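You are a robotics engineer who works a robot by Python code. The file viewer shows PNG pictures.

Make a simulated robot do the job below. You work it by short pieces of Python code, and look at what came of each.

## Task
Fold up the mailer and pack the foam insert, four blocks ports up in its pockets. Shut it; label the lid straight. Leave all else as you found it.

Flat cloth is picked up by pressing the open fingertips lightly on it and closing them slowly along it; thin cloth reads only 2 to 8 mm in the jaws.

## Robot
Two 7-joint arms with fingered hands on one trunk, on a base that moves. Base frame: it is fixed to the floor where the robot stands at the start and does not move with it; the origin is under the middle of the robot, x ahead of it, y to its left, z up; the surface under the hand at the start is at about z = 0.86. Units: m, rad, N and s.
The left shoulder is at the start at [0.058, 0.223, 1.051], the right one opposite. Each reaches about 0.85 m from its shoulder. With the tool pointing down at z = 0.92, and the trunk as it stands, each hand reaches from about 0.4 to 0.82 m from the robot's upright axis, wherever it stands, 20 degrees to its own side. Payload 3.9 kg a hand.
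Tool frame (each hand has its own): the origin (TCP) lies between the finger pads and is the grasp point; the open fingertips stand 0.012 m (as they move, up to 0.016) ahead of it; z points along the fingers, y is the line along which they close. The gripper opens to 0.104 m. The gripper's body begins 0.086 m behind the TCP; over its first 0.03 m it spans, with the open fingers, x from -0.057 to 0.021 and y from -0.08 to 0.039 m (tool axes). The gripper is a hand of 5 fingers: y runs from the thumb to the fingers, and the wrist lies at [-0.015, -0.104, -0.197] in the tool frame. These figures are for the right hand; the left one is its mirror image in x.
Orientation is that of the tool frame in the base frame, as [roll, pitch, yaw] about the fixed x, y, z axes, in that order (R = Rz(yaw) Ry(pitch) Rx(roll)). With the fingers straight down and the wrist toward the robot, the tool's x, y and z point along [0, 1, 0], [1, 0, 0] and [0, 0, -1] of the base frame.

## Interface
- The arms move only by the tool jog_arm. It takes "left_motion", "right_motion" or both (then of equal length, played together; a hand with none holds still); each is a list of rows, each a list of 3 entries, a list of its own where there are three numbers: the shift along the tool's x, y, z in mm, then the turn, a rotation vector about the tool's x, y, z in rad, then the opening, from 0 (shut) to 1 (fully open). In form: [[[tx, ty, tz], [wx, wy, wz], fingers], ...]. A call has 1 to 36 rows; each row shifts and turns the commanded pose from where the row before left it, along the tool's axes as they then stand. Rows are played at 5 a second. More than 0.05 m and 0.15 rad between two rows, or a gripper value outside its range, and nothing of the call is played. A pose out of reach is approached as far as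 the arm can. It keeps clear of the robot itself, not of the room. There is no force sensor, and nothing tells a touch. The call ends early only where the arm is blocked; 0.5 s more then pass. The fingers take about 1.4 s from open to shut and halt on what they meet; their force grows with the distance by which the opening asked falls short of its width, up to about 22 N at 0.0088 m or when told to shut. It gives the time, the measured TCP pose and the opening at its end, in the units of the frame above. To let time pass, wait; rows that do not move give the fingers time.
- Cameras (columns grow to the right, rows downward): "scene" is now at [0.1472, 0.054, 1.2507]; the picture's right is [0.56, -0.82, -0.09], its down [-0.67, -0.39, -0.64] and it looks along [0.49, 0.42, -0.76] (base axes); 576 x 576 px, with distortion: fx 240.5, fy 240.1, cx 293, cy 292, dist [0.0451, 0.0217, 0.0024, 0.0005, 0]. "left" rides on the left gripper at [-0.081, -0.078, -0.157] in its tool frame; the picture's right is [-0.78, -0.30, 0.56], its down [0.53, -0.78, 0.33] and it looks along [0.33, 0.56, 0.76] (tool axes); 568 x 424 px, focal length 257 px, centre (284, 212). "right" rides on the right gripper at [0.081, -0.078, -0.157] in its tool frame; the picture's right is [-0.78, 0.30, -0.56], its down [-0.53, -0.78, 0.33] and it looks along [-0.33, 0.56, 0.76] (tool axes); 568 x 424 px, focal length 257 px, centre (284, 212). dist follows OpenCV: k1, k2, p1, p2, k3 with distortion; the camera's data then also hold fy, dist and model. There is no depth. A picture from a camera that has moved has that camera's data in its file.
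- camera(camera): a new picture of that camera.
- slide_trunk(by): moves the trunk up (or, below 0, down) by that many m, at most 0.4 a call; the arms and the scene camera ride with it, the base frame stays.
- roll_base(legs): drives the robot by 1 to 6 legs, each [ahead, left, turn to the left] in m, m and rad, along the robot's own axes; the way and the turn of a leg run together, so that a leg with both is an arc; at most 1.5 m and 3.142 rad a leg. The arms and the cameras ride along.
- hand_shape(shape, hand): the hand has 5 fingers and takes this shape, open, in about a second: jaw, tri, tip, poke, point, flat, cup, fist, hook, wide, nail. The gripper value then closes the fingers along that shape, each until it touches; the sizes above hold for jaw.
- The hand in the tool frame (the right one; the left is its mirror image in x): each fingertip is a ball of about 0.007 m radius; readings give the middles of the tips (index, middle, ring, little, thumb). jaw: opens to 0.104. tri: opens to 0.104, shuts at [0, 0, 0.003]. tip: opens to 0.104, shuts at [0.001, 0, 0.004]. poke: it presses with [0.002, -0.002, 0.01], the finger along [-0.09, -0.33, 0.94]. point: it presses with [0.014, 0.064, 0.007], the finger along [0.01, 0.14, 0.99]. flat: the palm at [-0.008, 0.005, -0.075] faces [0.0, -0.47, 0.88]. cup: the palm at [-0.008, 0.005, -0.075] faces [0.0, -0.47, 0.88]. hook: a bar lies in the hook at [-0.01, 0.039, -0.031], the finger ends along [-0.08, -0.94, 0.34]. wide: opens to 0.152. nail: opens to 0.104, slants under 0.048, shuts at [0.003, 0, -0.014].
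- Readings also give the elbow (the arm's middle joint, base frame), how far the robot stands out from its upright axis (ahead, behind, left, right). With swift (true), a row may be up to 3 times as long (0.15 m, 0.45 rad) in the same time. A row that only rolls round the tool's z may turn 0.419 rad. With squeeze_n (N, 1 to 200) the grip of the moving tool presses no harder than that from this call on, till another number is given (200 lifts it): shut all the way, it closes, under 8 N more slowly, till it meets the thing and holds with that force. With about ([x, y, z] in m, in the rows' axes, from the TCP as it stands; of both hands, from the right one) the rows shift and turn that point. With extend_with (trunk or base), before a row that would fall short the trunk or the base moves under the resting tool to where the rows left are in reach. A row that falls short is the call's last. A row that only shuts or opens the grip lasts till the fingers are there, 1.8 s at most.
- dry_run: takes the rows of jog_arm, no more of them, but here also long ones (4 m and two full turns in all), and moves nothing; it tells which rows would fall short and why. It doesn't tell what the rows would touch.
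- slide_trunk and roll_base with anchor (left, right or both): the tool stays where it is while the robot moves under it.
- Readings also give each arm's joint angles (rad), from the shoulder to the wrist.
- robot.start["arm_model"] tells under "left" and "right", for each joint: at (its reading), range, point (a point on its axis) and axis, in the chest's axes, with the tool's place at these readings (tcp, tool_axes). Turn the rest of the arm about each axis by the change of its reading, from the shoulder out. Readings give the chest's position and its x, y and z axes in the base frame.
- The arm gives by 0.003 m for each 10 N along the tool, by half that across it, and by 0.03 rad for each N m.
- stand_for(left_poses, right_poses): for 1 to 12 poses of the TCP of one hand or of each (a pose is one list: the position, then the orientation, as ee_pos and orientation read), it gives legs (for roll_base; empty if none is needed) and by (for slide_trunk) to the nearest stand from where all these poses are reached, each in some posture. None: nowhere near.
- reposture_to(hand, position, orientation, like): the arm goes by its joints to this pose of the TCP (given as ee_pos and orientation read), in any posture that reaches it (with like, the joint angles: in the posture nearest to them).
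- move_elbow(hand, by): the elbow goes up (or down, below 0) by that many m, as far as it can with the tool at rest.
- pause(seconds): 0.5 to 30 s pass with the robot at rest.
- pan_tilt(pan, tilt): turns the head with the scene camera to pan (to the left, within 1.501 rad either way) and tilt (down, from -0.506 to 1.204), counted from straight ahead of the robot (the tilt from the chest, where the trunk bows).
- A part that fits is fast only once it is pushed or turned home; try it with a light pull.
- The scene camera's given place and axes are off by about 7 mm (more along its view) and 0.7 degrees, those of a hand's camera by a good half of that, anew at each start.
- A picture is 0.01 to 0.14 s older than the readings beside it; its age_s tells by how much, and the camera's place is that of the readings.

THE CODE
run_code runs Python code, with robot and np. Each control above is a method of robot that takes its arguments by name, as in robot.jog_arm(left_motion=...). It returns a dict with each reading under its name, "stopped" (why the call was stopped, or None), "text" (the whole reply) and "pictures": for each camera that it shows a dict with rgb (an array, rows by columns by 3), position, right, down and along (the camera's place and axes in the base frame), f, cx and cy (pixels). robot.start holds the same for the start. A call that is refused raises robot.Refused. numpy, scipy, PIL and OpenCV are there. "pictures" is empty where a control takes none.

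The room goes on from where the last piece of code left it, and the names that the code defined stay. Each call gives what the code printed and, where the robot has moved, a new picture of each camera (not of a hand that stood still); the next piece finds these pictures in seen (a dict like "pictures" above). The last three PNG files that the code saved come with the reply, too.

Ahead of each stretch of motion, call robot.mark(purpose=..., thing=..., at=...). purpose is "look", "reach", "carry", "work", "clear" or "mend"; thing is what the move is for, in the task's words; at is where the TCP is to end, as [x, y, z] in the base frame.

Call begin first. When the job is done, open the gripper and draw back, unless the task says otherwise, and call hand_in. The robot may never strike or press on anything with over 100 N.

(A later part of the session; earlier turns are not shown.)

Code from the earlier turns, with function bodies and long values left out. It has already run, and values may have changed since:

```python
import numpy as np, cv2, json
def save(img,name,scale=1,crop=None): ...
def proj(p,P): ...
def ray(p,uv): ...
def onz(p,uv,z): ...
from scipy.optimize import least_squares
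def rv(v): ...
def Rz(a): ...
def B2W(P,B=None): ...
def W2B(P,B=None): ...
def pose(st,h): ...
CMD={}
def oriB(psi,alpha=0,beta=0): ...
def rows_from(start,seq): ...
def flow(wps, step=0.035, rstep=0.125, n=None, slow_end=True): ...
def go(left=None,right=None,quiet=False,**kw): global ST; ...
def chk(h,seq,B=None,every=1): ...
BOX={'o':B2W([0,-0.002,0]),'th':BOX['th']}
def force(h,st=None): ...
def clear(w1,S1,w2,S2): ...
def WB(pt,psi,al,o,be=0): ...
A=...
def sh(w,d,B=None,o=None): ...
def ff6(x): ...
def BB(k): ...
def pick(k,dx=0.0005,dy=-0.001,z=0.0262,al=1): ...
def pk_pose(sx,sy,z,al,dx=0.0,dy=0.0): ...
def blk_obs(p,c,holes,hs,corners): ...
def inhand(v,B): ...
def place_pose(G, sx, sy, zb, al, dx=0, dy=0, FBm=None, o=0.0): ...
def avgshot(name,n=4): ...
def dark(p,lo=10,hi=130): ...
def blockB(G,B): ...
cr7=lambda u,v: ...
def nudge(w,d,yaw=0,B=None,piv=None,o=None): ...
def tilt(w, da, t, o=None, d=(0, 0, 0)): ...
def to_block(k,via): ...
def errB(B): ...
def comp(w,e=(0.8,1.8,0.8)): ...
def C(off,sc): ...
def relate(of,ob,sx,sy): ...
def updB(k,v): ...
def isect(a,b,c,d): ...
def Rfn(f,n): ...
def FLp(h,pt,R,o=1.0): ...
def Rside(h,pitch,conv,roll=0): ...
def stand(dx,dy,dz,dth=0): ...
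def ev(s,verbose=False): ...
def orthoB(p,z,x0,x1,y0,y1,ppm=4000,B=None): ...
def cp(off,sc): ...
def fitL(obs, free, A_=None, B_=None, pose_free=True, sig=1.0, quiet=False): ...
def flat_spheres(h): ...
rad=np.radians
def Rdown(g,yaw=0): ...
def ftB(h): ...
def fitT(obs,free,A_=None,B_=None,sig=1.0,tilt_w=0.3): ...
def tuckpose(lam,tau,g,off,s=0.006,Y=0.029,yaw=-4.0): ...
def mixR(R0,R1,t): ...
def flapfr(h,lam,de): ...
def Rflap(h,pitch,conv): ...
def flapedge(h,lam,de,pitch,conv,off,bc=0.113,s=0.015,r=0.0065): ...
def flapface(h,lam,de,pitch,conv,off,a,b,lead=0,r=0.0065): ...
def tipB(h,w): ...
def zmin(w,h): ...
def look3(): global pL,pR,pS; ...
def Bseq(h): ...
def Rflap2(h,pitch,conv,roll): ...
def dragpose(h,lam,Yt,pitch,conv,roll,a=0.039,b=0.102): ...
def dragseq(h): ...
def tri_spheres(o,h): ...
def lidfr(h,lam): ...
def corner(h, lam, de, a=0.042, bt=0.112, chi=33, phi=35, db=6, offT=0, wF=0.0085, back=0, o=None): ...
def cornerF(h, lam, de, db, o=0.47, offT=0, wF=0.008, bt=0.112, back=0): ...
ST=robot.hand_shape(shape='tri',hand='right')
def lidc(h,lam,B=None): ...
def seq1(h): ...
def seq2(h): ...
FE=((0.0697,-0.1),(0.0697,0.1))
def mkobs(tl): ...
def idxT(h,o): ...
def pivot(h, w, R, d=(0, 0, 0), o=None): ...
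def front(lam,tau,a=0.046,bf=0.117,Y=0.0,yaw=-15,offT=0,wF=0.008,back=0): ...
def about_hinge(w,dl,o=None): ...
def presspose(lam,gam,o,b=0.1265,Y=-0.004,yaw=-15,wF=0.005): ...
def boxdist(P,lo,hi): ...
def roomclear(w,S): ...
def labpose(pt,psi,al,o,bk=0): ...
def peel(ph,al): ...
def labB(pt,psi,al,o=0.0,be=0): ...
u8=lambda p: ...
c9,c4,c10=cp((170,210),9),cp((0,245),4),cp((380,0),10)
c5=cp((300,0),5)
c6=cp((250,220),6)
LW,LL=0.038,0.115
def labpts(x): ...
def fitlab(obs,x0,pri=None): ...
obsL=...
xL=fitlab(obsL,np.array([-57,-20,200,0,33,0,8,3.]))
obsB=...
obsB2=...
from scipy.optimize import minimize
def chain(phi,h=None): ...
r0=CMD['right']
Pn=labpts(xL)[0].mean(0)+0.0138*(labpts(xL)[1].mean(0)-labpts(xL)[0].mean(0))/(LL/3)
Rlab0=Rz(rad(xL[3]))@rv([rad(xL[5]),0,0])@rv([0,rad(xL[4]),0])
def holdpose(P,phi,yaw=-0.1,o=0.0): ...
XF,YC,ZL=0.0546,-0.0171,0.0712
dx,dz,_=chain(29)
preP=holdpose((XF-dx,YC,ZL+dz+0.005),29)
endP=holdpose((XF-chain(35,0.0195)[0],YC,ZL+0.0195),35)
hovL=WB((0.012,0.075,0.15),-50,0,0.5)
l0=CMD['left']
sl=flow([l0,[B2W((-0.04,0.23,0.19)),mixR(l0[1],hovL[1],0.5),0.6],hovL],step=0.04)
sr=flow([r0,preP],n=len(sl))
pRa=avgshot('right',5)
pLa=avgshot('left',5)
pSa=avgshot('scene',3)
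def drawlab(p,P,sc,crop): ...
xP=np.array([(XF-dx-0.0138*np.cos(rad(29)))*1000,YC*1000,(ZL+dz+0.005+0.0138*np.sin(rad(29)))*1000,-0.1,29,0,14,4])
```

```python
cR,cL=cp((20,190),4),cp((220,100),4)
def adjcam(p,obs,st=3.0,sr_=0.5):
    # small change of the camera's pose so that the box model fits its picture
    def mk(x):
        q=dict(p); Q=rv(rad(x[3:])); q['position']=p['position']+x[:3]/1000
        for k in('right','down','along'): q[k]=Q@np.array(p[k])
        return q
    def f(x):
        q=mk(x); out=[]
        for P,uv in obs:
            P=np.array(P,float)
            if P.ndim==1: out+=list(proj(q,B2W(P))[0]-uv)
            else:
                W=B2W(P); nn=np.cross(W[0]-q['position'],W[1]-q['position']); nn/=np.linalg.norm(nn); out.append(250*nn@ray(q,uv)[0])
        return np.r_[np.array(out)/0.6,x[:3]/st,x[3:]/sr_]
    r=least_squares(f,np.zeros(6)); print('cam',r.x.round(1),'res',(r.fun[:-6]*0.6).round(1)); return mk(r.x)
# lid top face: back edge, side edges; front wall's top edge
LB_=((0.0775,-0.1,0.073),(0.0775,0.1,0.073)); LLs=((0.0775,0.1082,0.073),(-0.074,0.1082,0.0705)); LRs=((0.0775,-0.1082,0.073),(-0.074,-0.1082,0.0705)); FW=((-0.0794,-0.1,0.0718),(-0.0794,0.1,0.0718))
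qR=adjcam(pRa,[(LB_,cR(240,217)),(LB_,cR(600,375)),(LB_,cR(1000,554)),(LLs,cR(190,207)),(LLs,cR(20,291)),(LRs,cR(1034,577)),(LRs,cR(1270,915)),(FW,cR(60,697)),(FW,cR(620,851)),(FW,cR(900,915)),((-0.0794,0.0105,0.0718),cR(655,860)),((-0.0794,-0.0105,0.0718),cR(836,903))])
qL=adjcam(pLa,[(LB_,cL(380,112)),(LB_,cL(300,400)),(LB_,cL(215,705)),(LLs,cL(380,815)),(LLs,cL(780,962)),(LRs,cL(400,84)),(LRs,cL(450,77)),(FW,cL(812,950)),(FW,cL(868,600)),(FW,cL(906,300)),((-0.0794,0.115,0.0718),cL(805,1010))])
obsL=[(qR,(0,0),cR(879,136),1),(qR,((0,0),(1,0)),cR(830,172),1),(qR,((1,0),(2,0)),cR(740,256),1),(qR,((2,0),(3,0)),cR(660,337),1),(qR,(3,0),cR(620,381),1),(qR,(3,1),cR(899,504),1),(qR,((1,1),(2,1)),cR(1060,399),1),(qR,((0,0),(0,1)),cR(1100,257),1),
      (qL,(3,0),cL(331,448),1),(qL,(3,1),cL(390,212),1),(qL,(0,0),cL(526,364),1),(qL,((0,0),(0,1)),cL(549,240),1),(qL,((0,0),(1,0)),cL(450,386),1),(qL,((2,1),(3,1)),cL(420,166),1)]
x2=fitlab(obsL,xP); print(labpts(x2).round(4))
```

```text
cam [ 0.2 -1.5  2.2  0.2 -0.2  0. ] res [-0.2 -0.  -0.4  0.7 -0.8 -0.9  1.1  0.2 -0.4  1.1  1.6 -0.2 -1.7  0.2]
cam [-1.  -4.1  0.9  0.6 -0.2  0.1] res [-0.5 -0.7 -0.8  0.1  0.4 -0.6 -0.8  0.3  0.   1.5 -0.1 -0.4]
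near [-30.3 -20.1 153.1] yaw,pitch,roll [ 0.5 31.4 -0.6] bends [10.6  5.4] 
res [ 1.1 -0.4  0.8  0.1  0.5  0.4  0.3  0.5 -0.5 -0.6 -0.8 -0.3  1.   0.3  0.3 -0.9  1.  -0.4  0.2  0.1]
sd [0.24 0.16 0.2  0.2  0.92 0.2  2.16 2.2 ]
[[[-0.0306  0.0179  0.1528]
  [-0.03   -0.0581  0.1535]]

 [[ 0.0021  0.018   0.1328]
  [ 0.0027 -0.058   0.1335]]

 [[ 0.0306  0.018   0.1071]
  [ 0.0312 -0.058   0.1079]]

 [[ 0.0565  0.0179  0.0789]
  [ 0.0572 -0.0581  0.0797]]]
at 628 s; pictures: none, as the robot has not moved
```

```python
ZL=0.0698; Rlab0=Rz(rad(xL[3]))@rv([rad(xL[5]-0.4),0,0])@rv([0,rad(xL[4]),0])
lay=[(29,0.068),(29,0.063),(29.3,0.056),(30,0.047),(31,0.038),(33,0.029),(34.5,0.023),(35,0.0205)]
sr=[holdpose((XF-chain(p,h)[0]-0.0005,YC,ZL+h),p,yaw=-0.55) for p,h in lay]
def fingpose(pt,psi,al,o):
    R=oriB(psi,al); return [B2W(pt)-R@np.array([0,0.0075+0.052*o,0.004]),R,o]
OP=0.42; up=fingpose((0.040,-0.022,0.112),-42,-10,OP); near=fingpose((0.038,-0.030,0.086),-40,-10,OP)
l0=CMD['left']; sl=[l0]*4+flow([l0,fingpose((0.040,0.01,0.135),-46,-6,0.45),up,near],n=7); sr+=[sr[-1]]*(len(sl)-len(sr))
print([round(float(clear(a,tri_spheres(0.45,'left'),b,tri_spheres(0,'right'))),3) for a,b in zip(sl,sr)])
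print([W2B(a[0]+a[1]@tri_spheres(a[2],'left')[24,:3]).round(3).tolist() for a in sl[3:]])
print(robot.dry_run(left_motion=rows_from(l0,sl),right_motion=rows_from(CMD['right'],sr))['text'][:100])
```

```text
[0.056, 0.058, 0.063, 0.068, 0.067, 0.064, 0.057, 0.042, 0.031, 0.023, 0.02]
[[-0.01, 0.101, 0.147], [-0.007, 0.087, 0.147], [-0.004, 0.067, 0.145], [-0.003, 0.048, 0.141], [-0.003, 0.028, 0.132], [-0.003, 0.015, 0.12], [-0.005, 0.009, 0.106], [-0.007, 0.007, 0.097]]
every row is in reach
left fingertips at the last pose, as now bent (base frame): [[0.549, 0.038, 0.
at 628 s; pictures: scene
```

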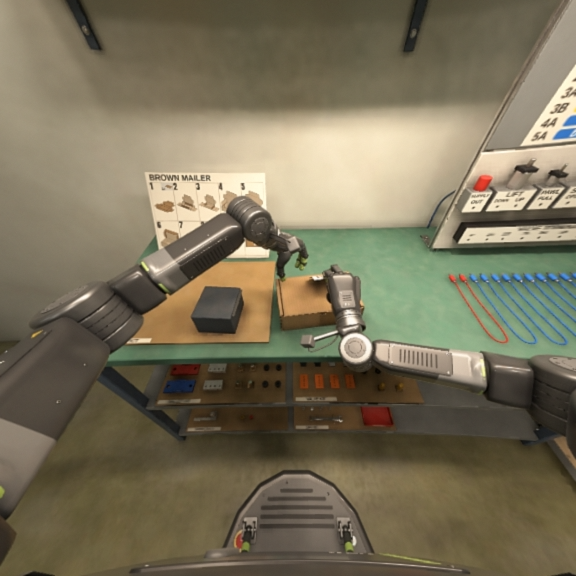

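```python
robot.mark(purpose='carry',thing='label',at=list(map(float,sr[-1][0])))
go(left=sl,right=sr)
pRa=avgshot('right',4); pLa=avgshot('left',4); pSa=avgshot('scene',3)
save(u8(pRa),'r.png',4,(100,130,400,380)); save(u8(pLa),'l.png',4,(200,100,520,424)); save(u8(pSa),'s.png',8,(260,230,390,350))
print(ftB('left'),ftB('right'))
```

```text
left tcpB [ 0.0166 -0.0107  0.0955] err mm [0.2 1.2 0.5] rot [0.004 0.003 0.001] open 0.0436 idx [ 0.0326 -0.0354  0.0864] thb [-0.0061  0.0089  0.0974] q [ 1.35 -0.07 -1.37  0.77  1.13 -1.11  0.28]
right tcpB [-0.0432 -0.0207  0.0933] err mm [ 0.6 -0.6 -0.3] rot [ 0.007  0.005 -0.004] open 0.0013 idx [-0.0372 -0.0117  0.0967] thb [-0.0438 -0.0211  0.0889] q [ 0.86  0.63 -1.59  1.79  2.25  1.23 -1.2 ]
[[ 0.0326 -0.0354  0.0864]
 [ 0.0433 -0.0222  0.0867]
 [ 0.0349  0.0063  0.1522]
 [ 0.0418  0.015   0.1571]
 [-0.0061  0.0089  0.0974]] [[-0.0372 -0.0117  0.0967]
 [-0.0374 -0.0292  0.0972]
 [-0.1021 -0.0436  0.1224]
 [-0.1076 -0.056   0.1237]
 [-0.0438 -0.0211  0.0889]]
at 630 s; pictures: scene, right, left, r.png, l.png, s.png
```

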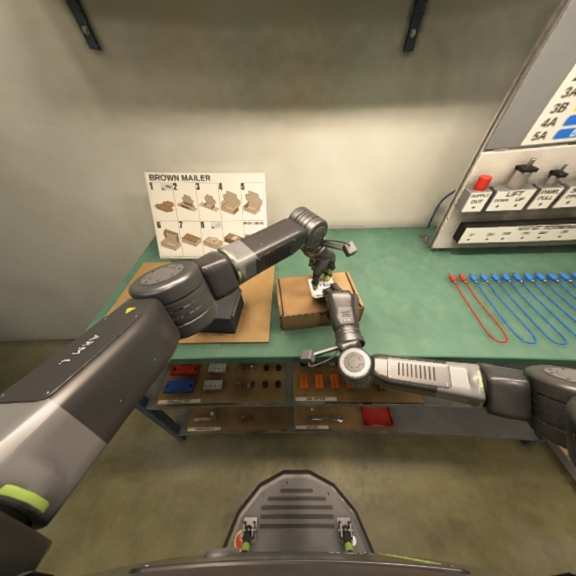

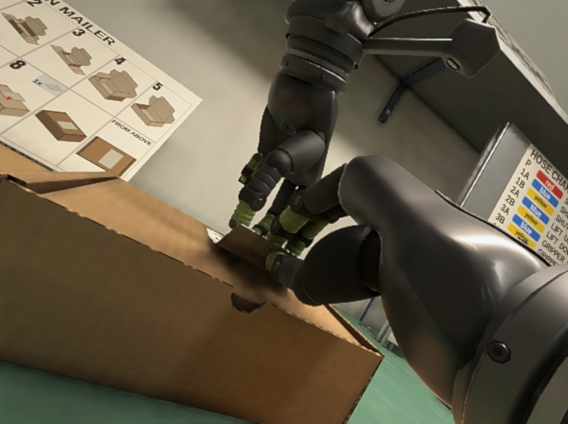

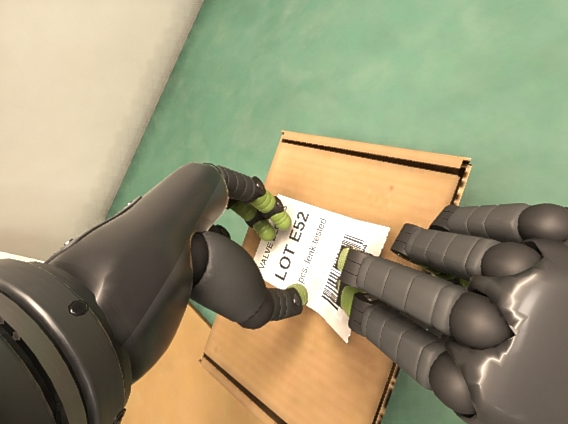

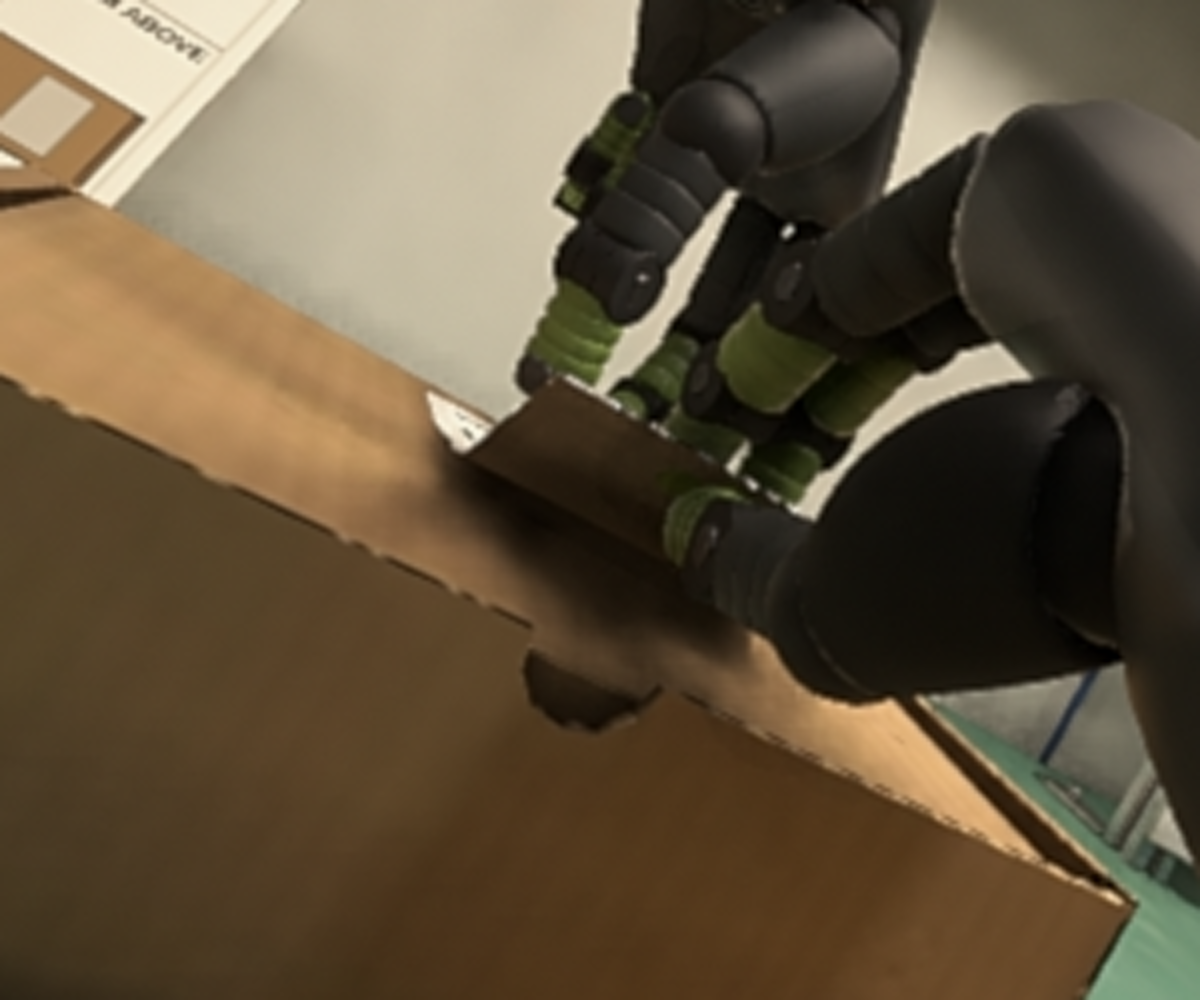

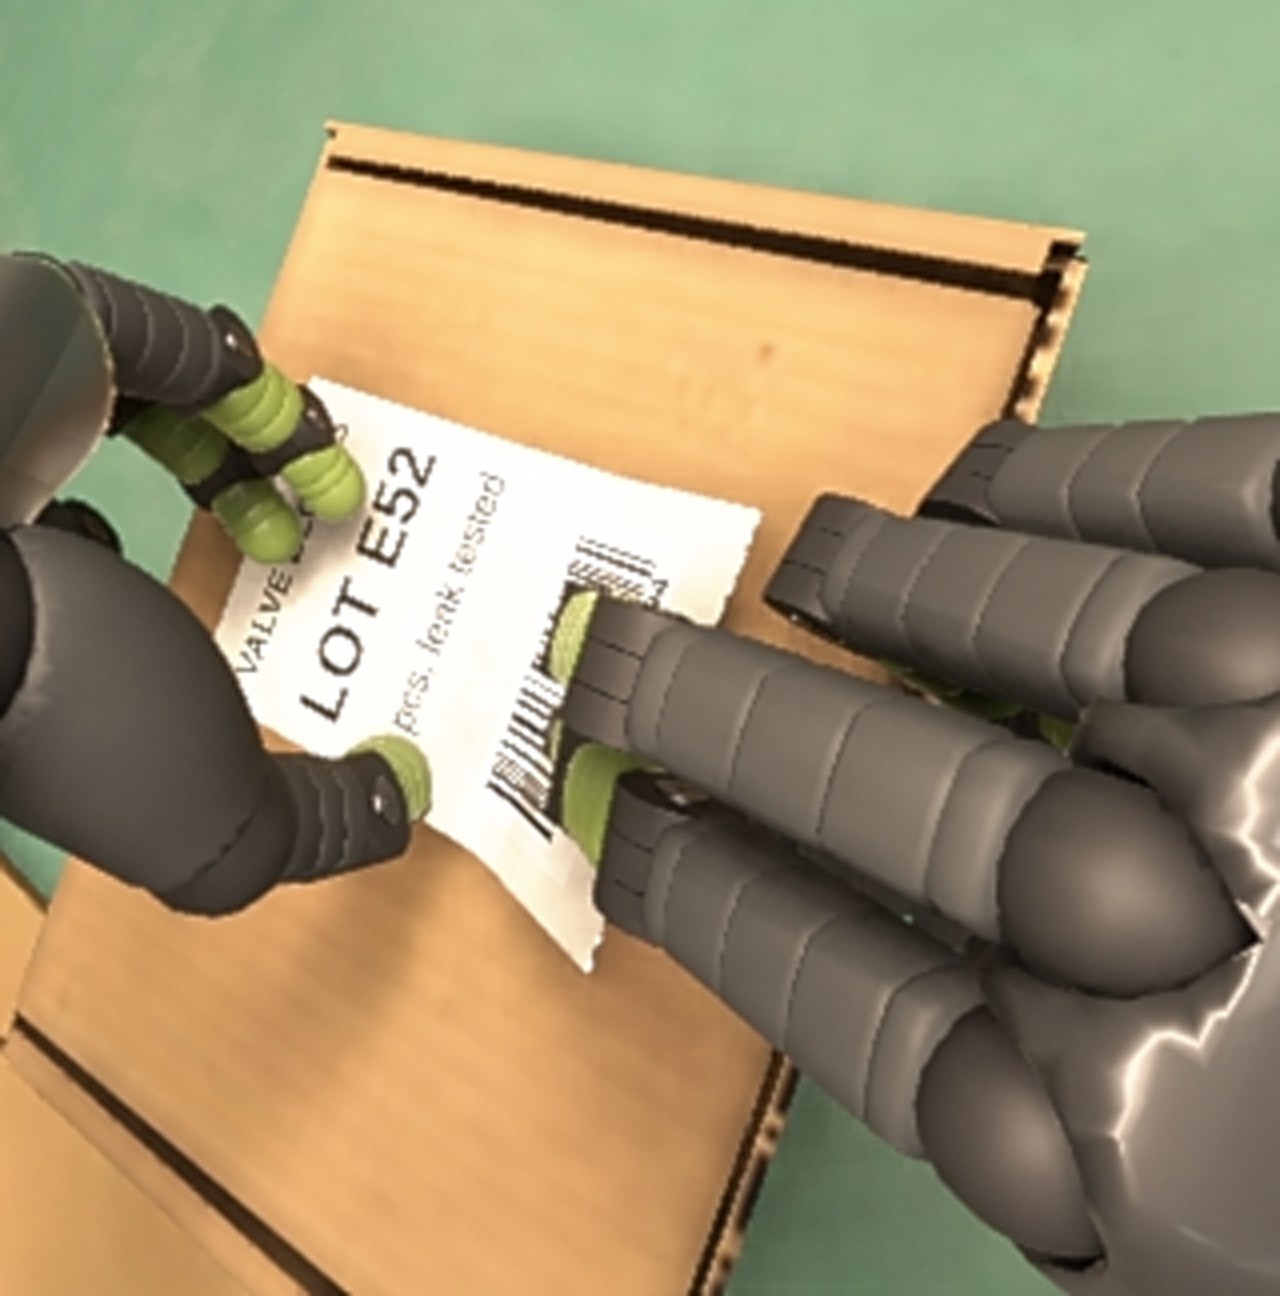

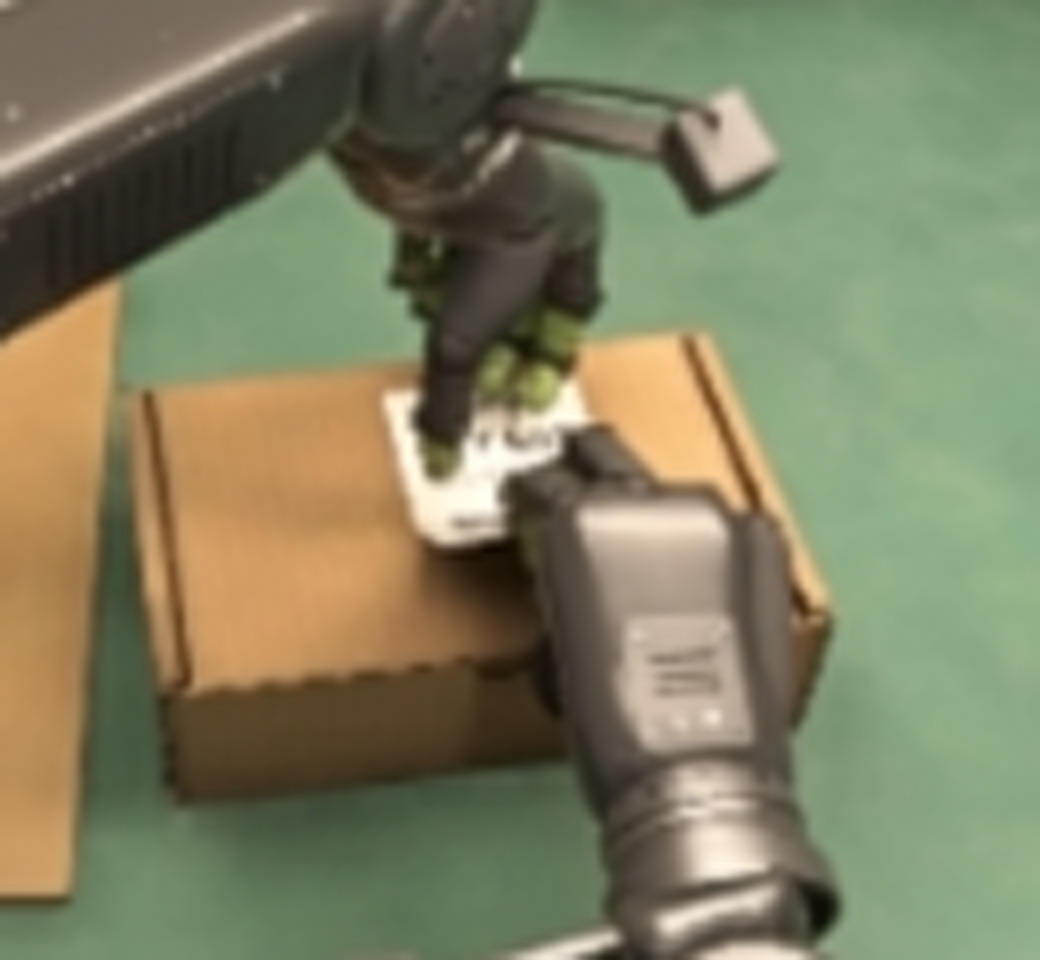

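```python
cL=cp((200,100),4)
qL=adjcam(pLa,[(LB_,cL(322,178)),(LB_,cL(265,320)),(LB_,cL(172,580)),(LB_,cL(25,990)),(LRs,cL(340,169)),(LRs,cL(1025,302)),(LLs,cL(30,1020)),(LLs,cL(330,1282)),(FW,cL(1066,290)),(FW,cL(1026,400)),(FW,cL(760,1160)),(FW,cL(712,1280))])
for nm,uv in(('far right',(311,376)),('right edge',(450,420)),('far edge',(218,632)),('left edge',(270,728))): print(nm,W2B(onz(qL,cL(*uv),0.86+0.0728)[0]).round(4))
obsL=[(qL,(3,1),cL(311,376),1),(qL,((3,0),(3,1)),cL(218,632),1),(qL,((2,1),(3,1)),cL(430,414),1),(qL,((1,1),(2,1)),cL(570,464),1),(qL,(0,1),cL(761,513),1),(qL,(0,0),cL(590,975),1),(qL,(1,0),cL(466,848),0.5),(qL,((2,0),(3,0)),cL(270,728),1)]
x3=fitlab(obsL,np.array([-51,-20,100,0,35,0,-27,-8.]),pri=lambda x:(labpts(x)[3,:,2]-0.073)*2000); print(labpts(x3).round(4))
```

```text
cam [-3.2  0.9  1.6 -0.3 -0.6 -0.1] res [-1.   0.  -0.5 -1.1 -1.5  0.   1.   0.8  0.5  0.6 -0.1  0.7]
far right [ 0.0589 -0.0593  0.0728]
right edge [ 0.0203 -0.0592  0.0728]
far edge [0.0587 0.0051 0.0728]
left edge [0.0363 0.019  0.0728]
near [-50.7 -19.1 102.5] yaw,pitch,roll [-0.8 31.4 -0.2] bends [-26.2   3.8] 
res [ 0.7  0.9 -0.1  0.5 -0.6  0.1  0.3 -0.1 -0.7 -0.7  0.1 -0.1  0.   0. ]
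sd [0.2  0.16 0.64 0.16 0.92 0.2  3.   5.  ]
[[[-0.0502  0.0189  0.1024]
  [-0.0512 -0.0571  0.1026]]

 [[-0.0175  0.0184  0.0824]
  [-0.0185 -0.0576  0.0827]]

 [[ 0.0207  0.0179  0.0789]
  [ 0.0197 -0.0581  0.0792]]

 [[ 0.0586  0.0173  0.073 ]
  [ 0.0575 -0.0587  0.0732]]]
at 630 s; pictures: none, as the robot has not moved
```

```python
l0,r0=CMD['left'],CMD['right']
pr=fingpose((0.038,-0.030,0.0752),-40,-10,OP)
robot.mark(purpose='work',thing='label',at=list(map(float,pr[0])))
go(left=[sh(l0,(0,0,-0.005)),sh(l0,(0,0,-0.009)),pr,pr]); print(ftB('left')[[0,1,4]],force('left'))
ro=[sh(r0,(0,0,0.002))[0],r0[1],0.11]
b1=[ro[0]-ro[1][:,2]*0.012,ro[1],0.11]; b2=sh([ro[0]-ro[1][:,2]*0.026,ro[1],0.11],(-0.002,0,-0.002)); b3=sh(b2,(-0.03,-0.012,0.012),o=0.2)
parkR=WB((-0.13,-0.17,0.17),25,35,0.7)
sr=[ro,b1,b2]+flow([b2,b3,[B2W((-0.12,-0.09,0.145)),mixR(r0[1],parkR[1],0.5),0.4],parkR],step=0.035)
print([roomclear(w,tri_spheres(w[2],'right'))['box'] for w in sr],[round(float(clear(w,tri_spheres(w[2],'right'),pr,tri_spheres(OP,'left'))),3) for w in sr])
robot.mark(purpose='clear',thing='label',at=list(map(float,parkR[0])))
go(right=sr)
pRa=avgshot('right',3); pLa=avgshot('left',3); pSa=avgshot('scene',3)
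save(u8(pRa),'r.png',2); save(u8(pLa),'l.png',4,(200,100,520,424)); save(u8(pSa),'s.png',8,(260,230,390,350))
```

```text
left tcpB [ 0.0155 -0.0129  0.0877] err mm [-0.9 -1.1  3.5] rot [ 0.001  0.002 -0.001] open 0.044 idx [ 0.0303 -0.037   0.0794] thb [-0.0071  0.0067  0.0895] q [ 1.36 -0.07 -1.43  0.76  1.18 -1.07  0.29]
[[ 0.0303 -0.037   0.0794]
 [ 0.0414 -0.0236  0.0786]
 [-0.0071  0.0067  0.0895]] [-7.3 -5.7 11.9]
[0.001, 0.007, 0.012, 0.021, 0.038, 0.051, 0.062, 0.074, 0.087, 0.104, 0.115] [0.016, 0.023, 0.035, 0.056, 0.057, 0.048, 0.045, 0.049, 0.06, 0.075, 0.084]
right tcpB [-0.1297 -0.1703  0.1693] err mm [ 0.3 -0.3 -0.7] rot [ 0.005 -0.002  0.   ] open 0.0726 idx [-0.0993 -0.1462  0.1906] thb [-0.1611 -0.1851  0.1413] q [ 1.44  1.4  -1.82  2.06  2.88  0.13 -1.47]
at 635 s; pictures: scene, right, left, r.png, l.png, s.png
```

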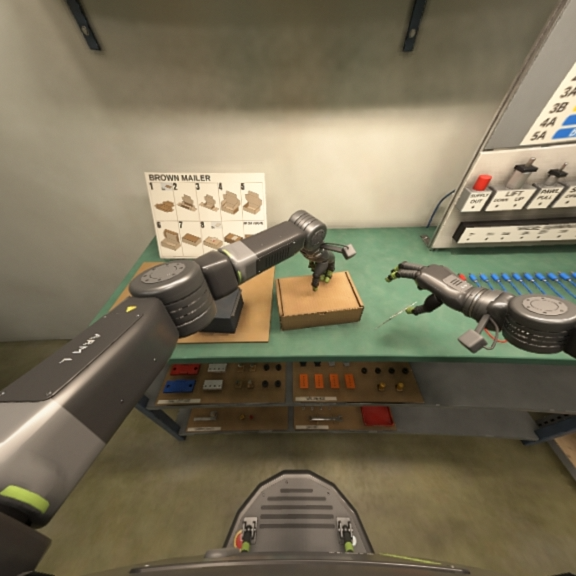

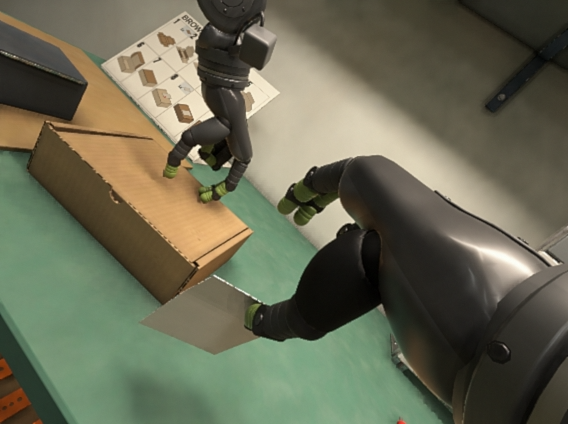

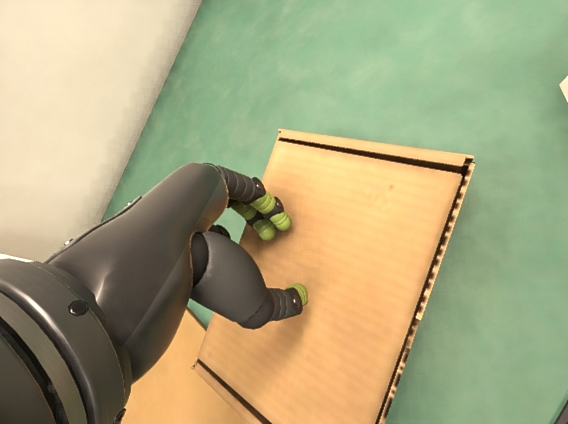

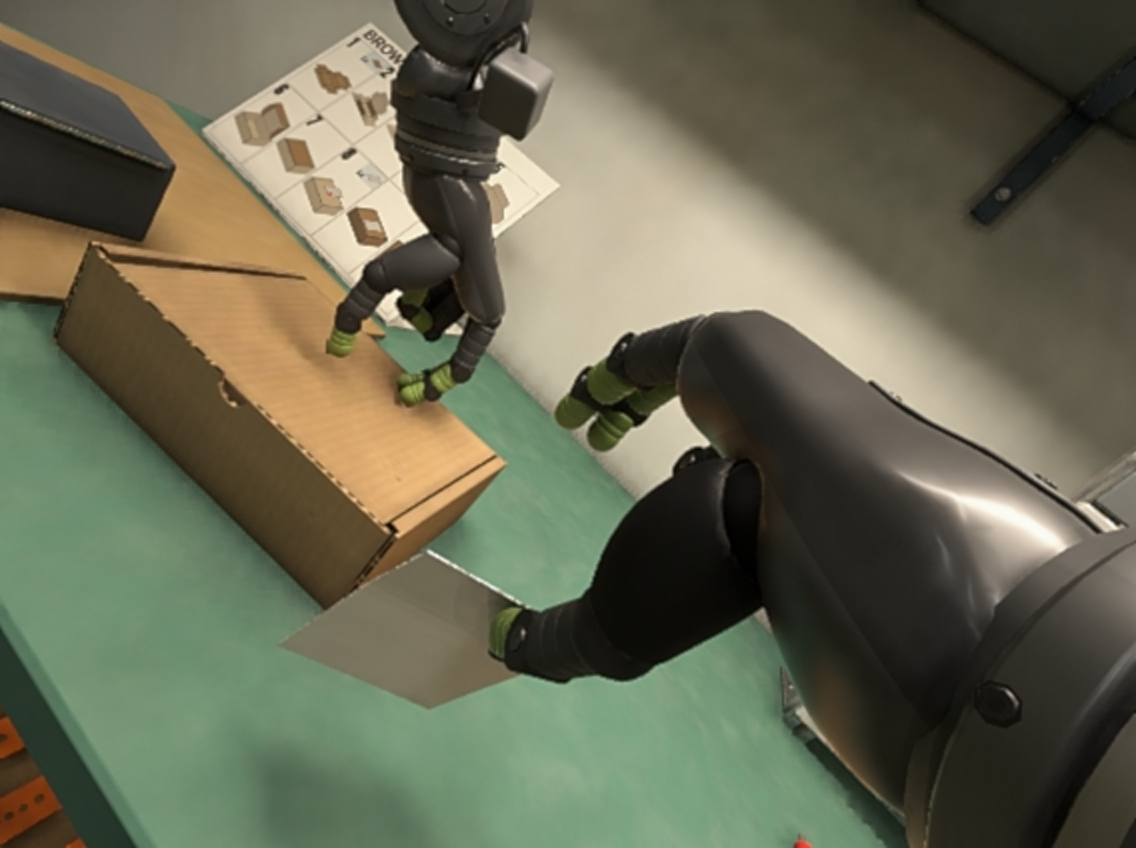

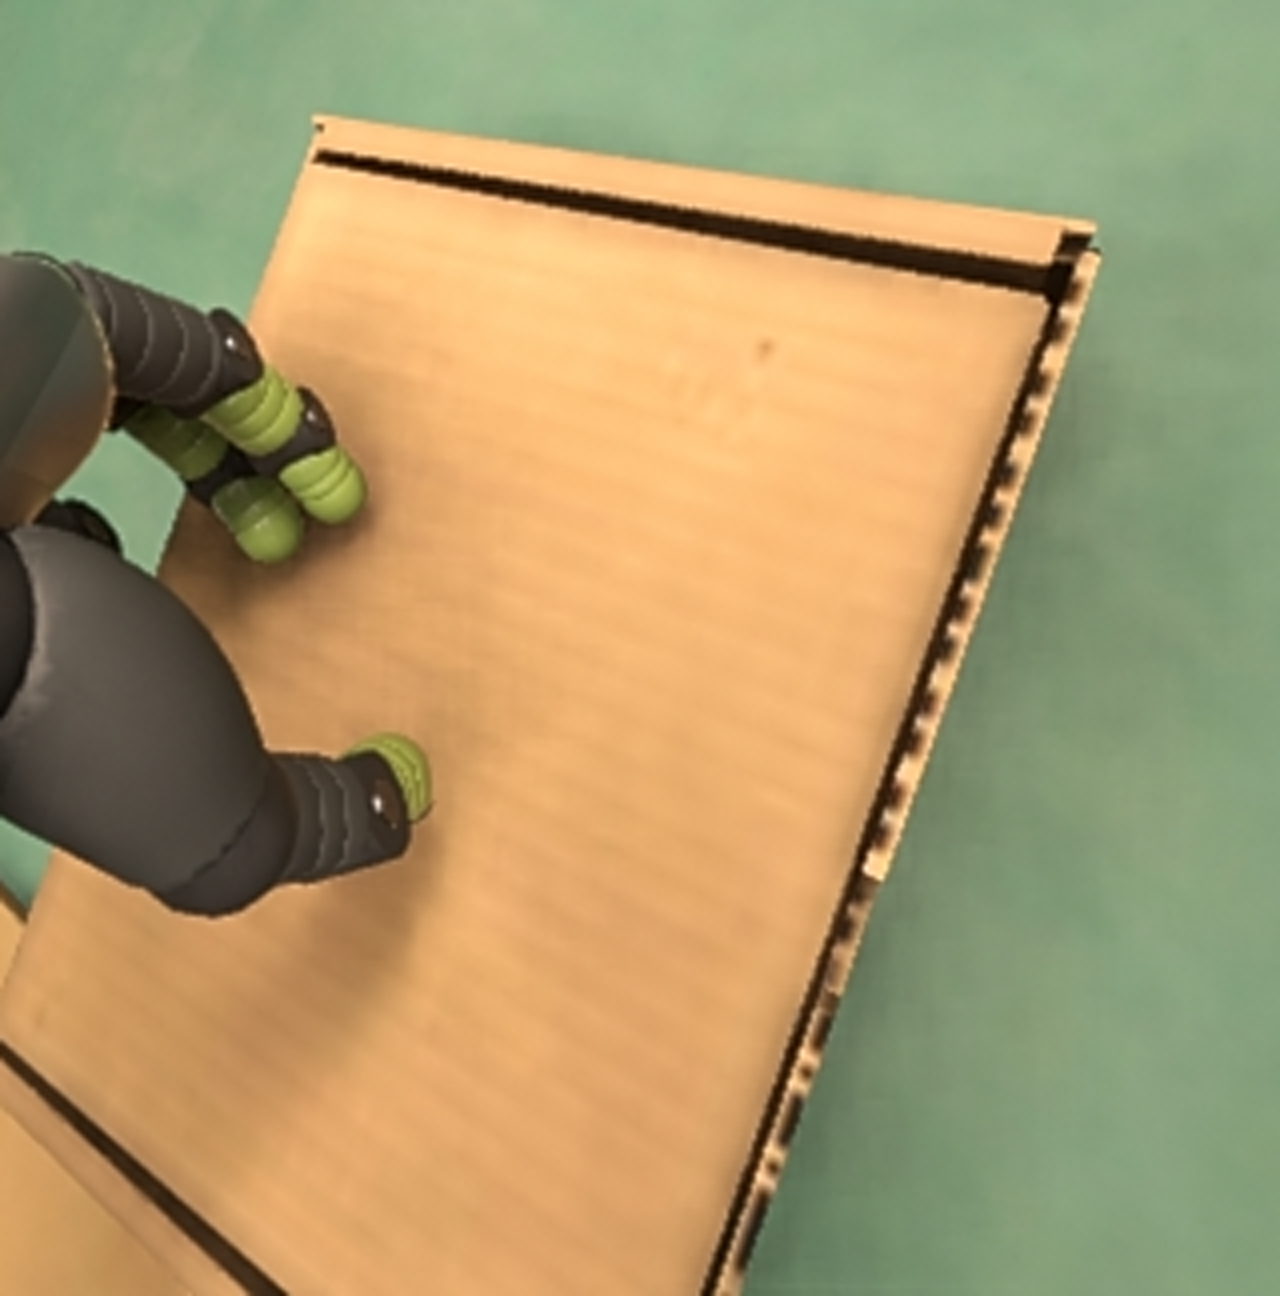

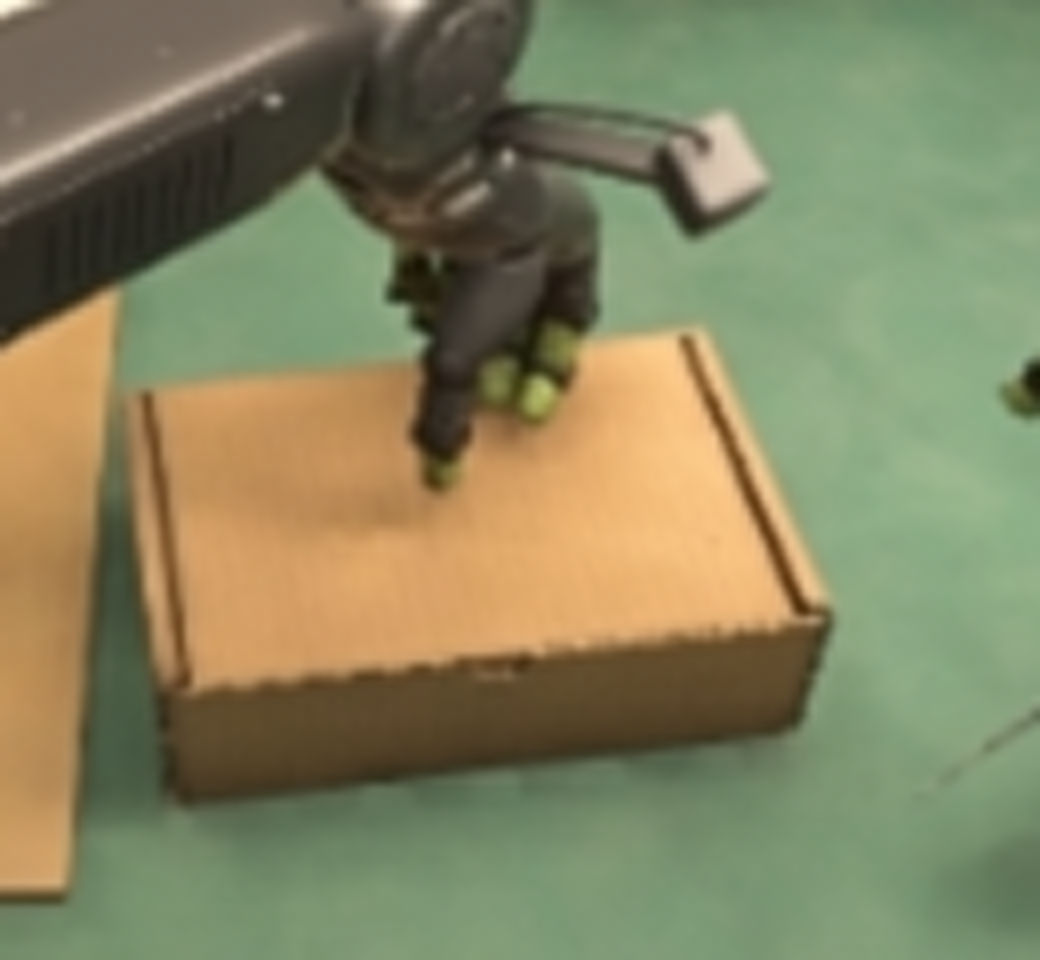

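```python
save(u8(pRa),'r.png',7,(130,255,310,370)); save(u8(pSa),'s.png',10,(365,250,475,340)); print(ST['right_fingertips'],ftB('right'),ftB('left'),force('left'))
```

```text
[[0.0091, 0.0431, 0.0044], [-0.0079, 0.0433, 0.0046], [-0.0253, -0.0071, -0.0548], [-0.0376, -0.0079, -0.0628], [-0.0003, -0.0445, 0.0029]] [[-0.0993 -0.1462  0.1906]
 [-0.0919 -0.1615  0.1905]
 [-0.1529 -0.2092  0.2099]
 [-0.1524 -0.2226  0.2159]
 [-0.1611 -0.1851  0.1413]] [[ 0.0312 -0.0376  0.0786]
 [ 0.0431 -0.024   0.0787]
 [ 0.034   0.0042  0.1443]
 [ 0.0409  0.0129  0.1492]
 [-0.0069  0.0066  0.0894]] [-5.5 -6.5 11.7]
at 635 s; pictures: r.png, s.png
```

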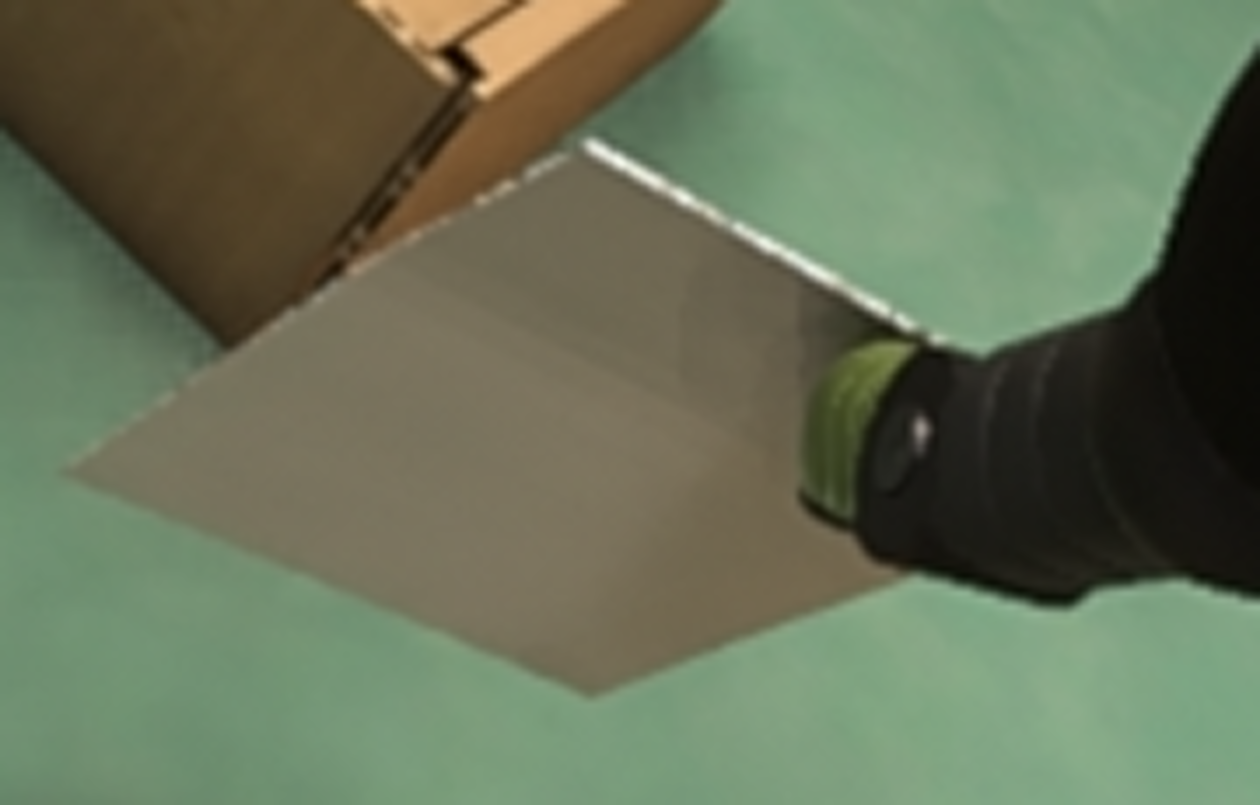

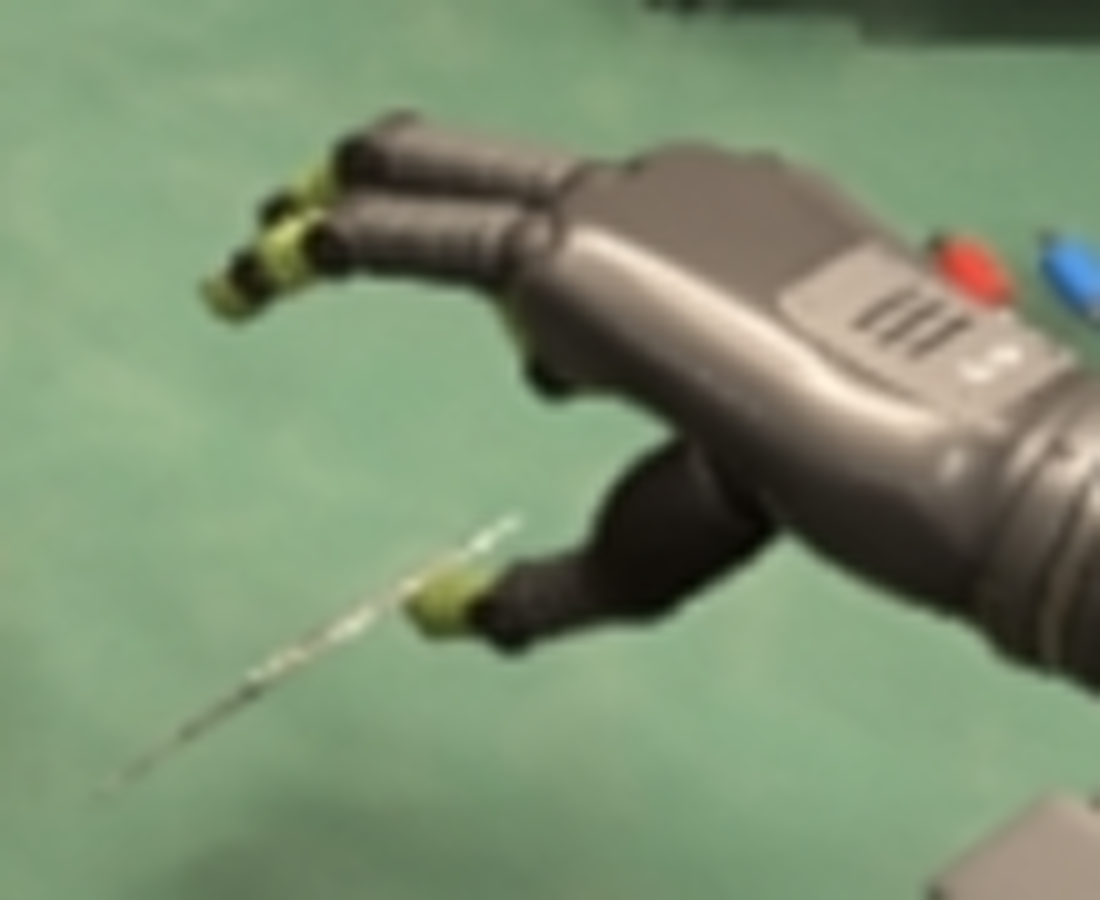

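```python
c7,c10=cp((130,255),7),cp((365,250),10)
obsL=[(pRa,(0,0),c7(583,146),1),(pRa,((0,0),(0,1)),c7(900,326),1),(pRa,((0,0),(1,0)),c7(450,213),1),(pRa,((1,0),(2,0)),c7(290,313),1),(pRa,(3,0),c7(60,472),1),(pRa,(3,1),c7(592,701),1),(pRa,((1,1),(2,1)),c7(890,581),1),(pRa,(1,0),c7(375,258),0.3),
      (pSa,((0,0),(1,0)),c10(490,538),0.5),(pSa,((2,0),(3,0)),c10(180,740),0.5),(pSa,(3,0),c10(92,803),0.3)]
x4=fitlab(obsL,np.array([-163,-186,160,25,70,0,3,1.]))
P4=labpts(x4); pT,RT=pose(ST,'right'); toT=lambda P:(B2W(P)-pT)@RT
Lt=toT(P4.reshape(-1,3)).reshape(4,2,3); u=Lt[1].mean(0)-Lt[0].mean(0); u/=np.linalg.norm(u); v=Lt[0,0]-Lt[0,1]; v/=np.linalg.norm(v)
print('near mid',Lt[0].mean(0).round(4),'along',u.round(3),'left',v.round(3)); th_=np.array(ST['right_fingertips'][4])-Lt[0].mean(0); print('thumb along,left,normal',th_@u,th_@v,th_@np.cross(u,v))
```

```text
near [-157.1 -181.8  150.8] yaw,pitch,roll [27.8 66.3  4.9] bends [5.4 1.6] 
res [-0.1 -0.4  0.   0.3  0.1  0.1  0.3 -0.2 -0.3  0.3  0.1 -0.2  0.8 -0.4 -0.6  0.4]
sd [1.08 0.24 0.88 0.24 0.8  0.16 2.64 3.52]
near mid [ 0.001  -0.0349 -0.002 ] along [ 0.094 -0.202  0.975] left [ 0.995  0.007 -0.095]
thumb along,left,normal 0.006593418233694549 -0.0018517628940197012 -0.008465478778196736
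at 635 s; pictures: none, as the robot has not moved
```

```python
look3()
```

```text
at 635 s; pictures: l.png, r.png, s.png
```

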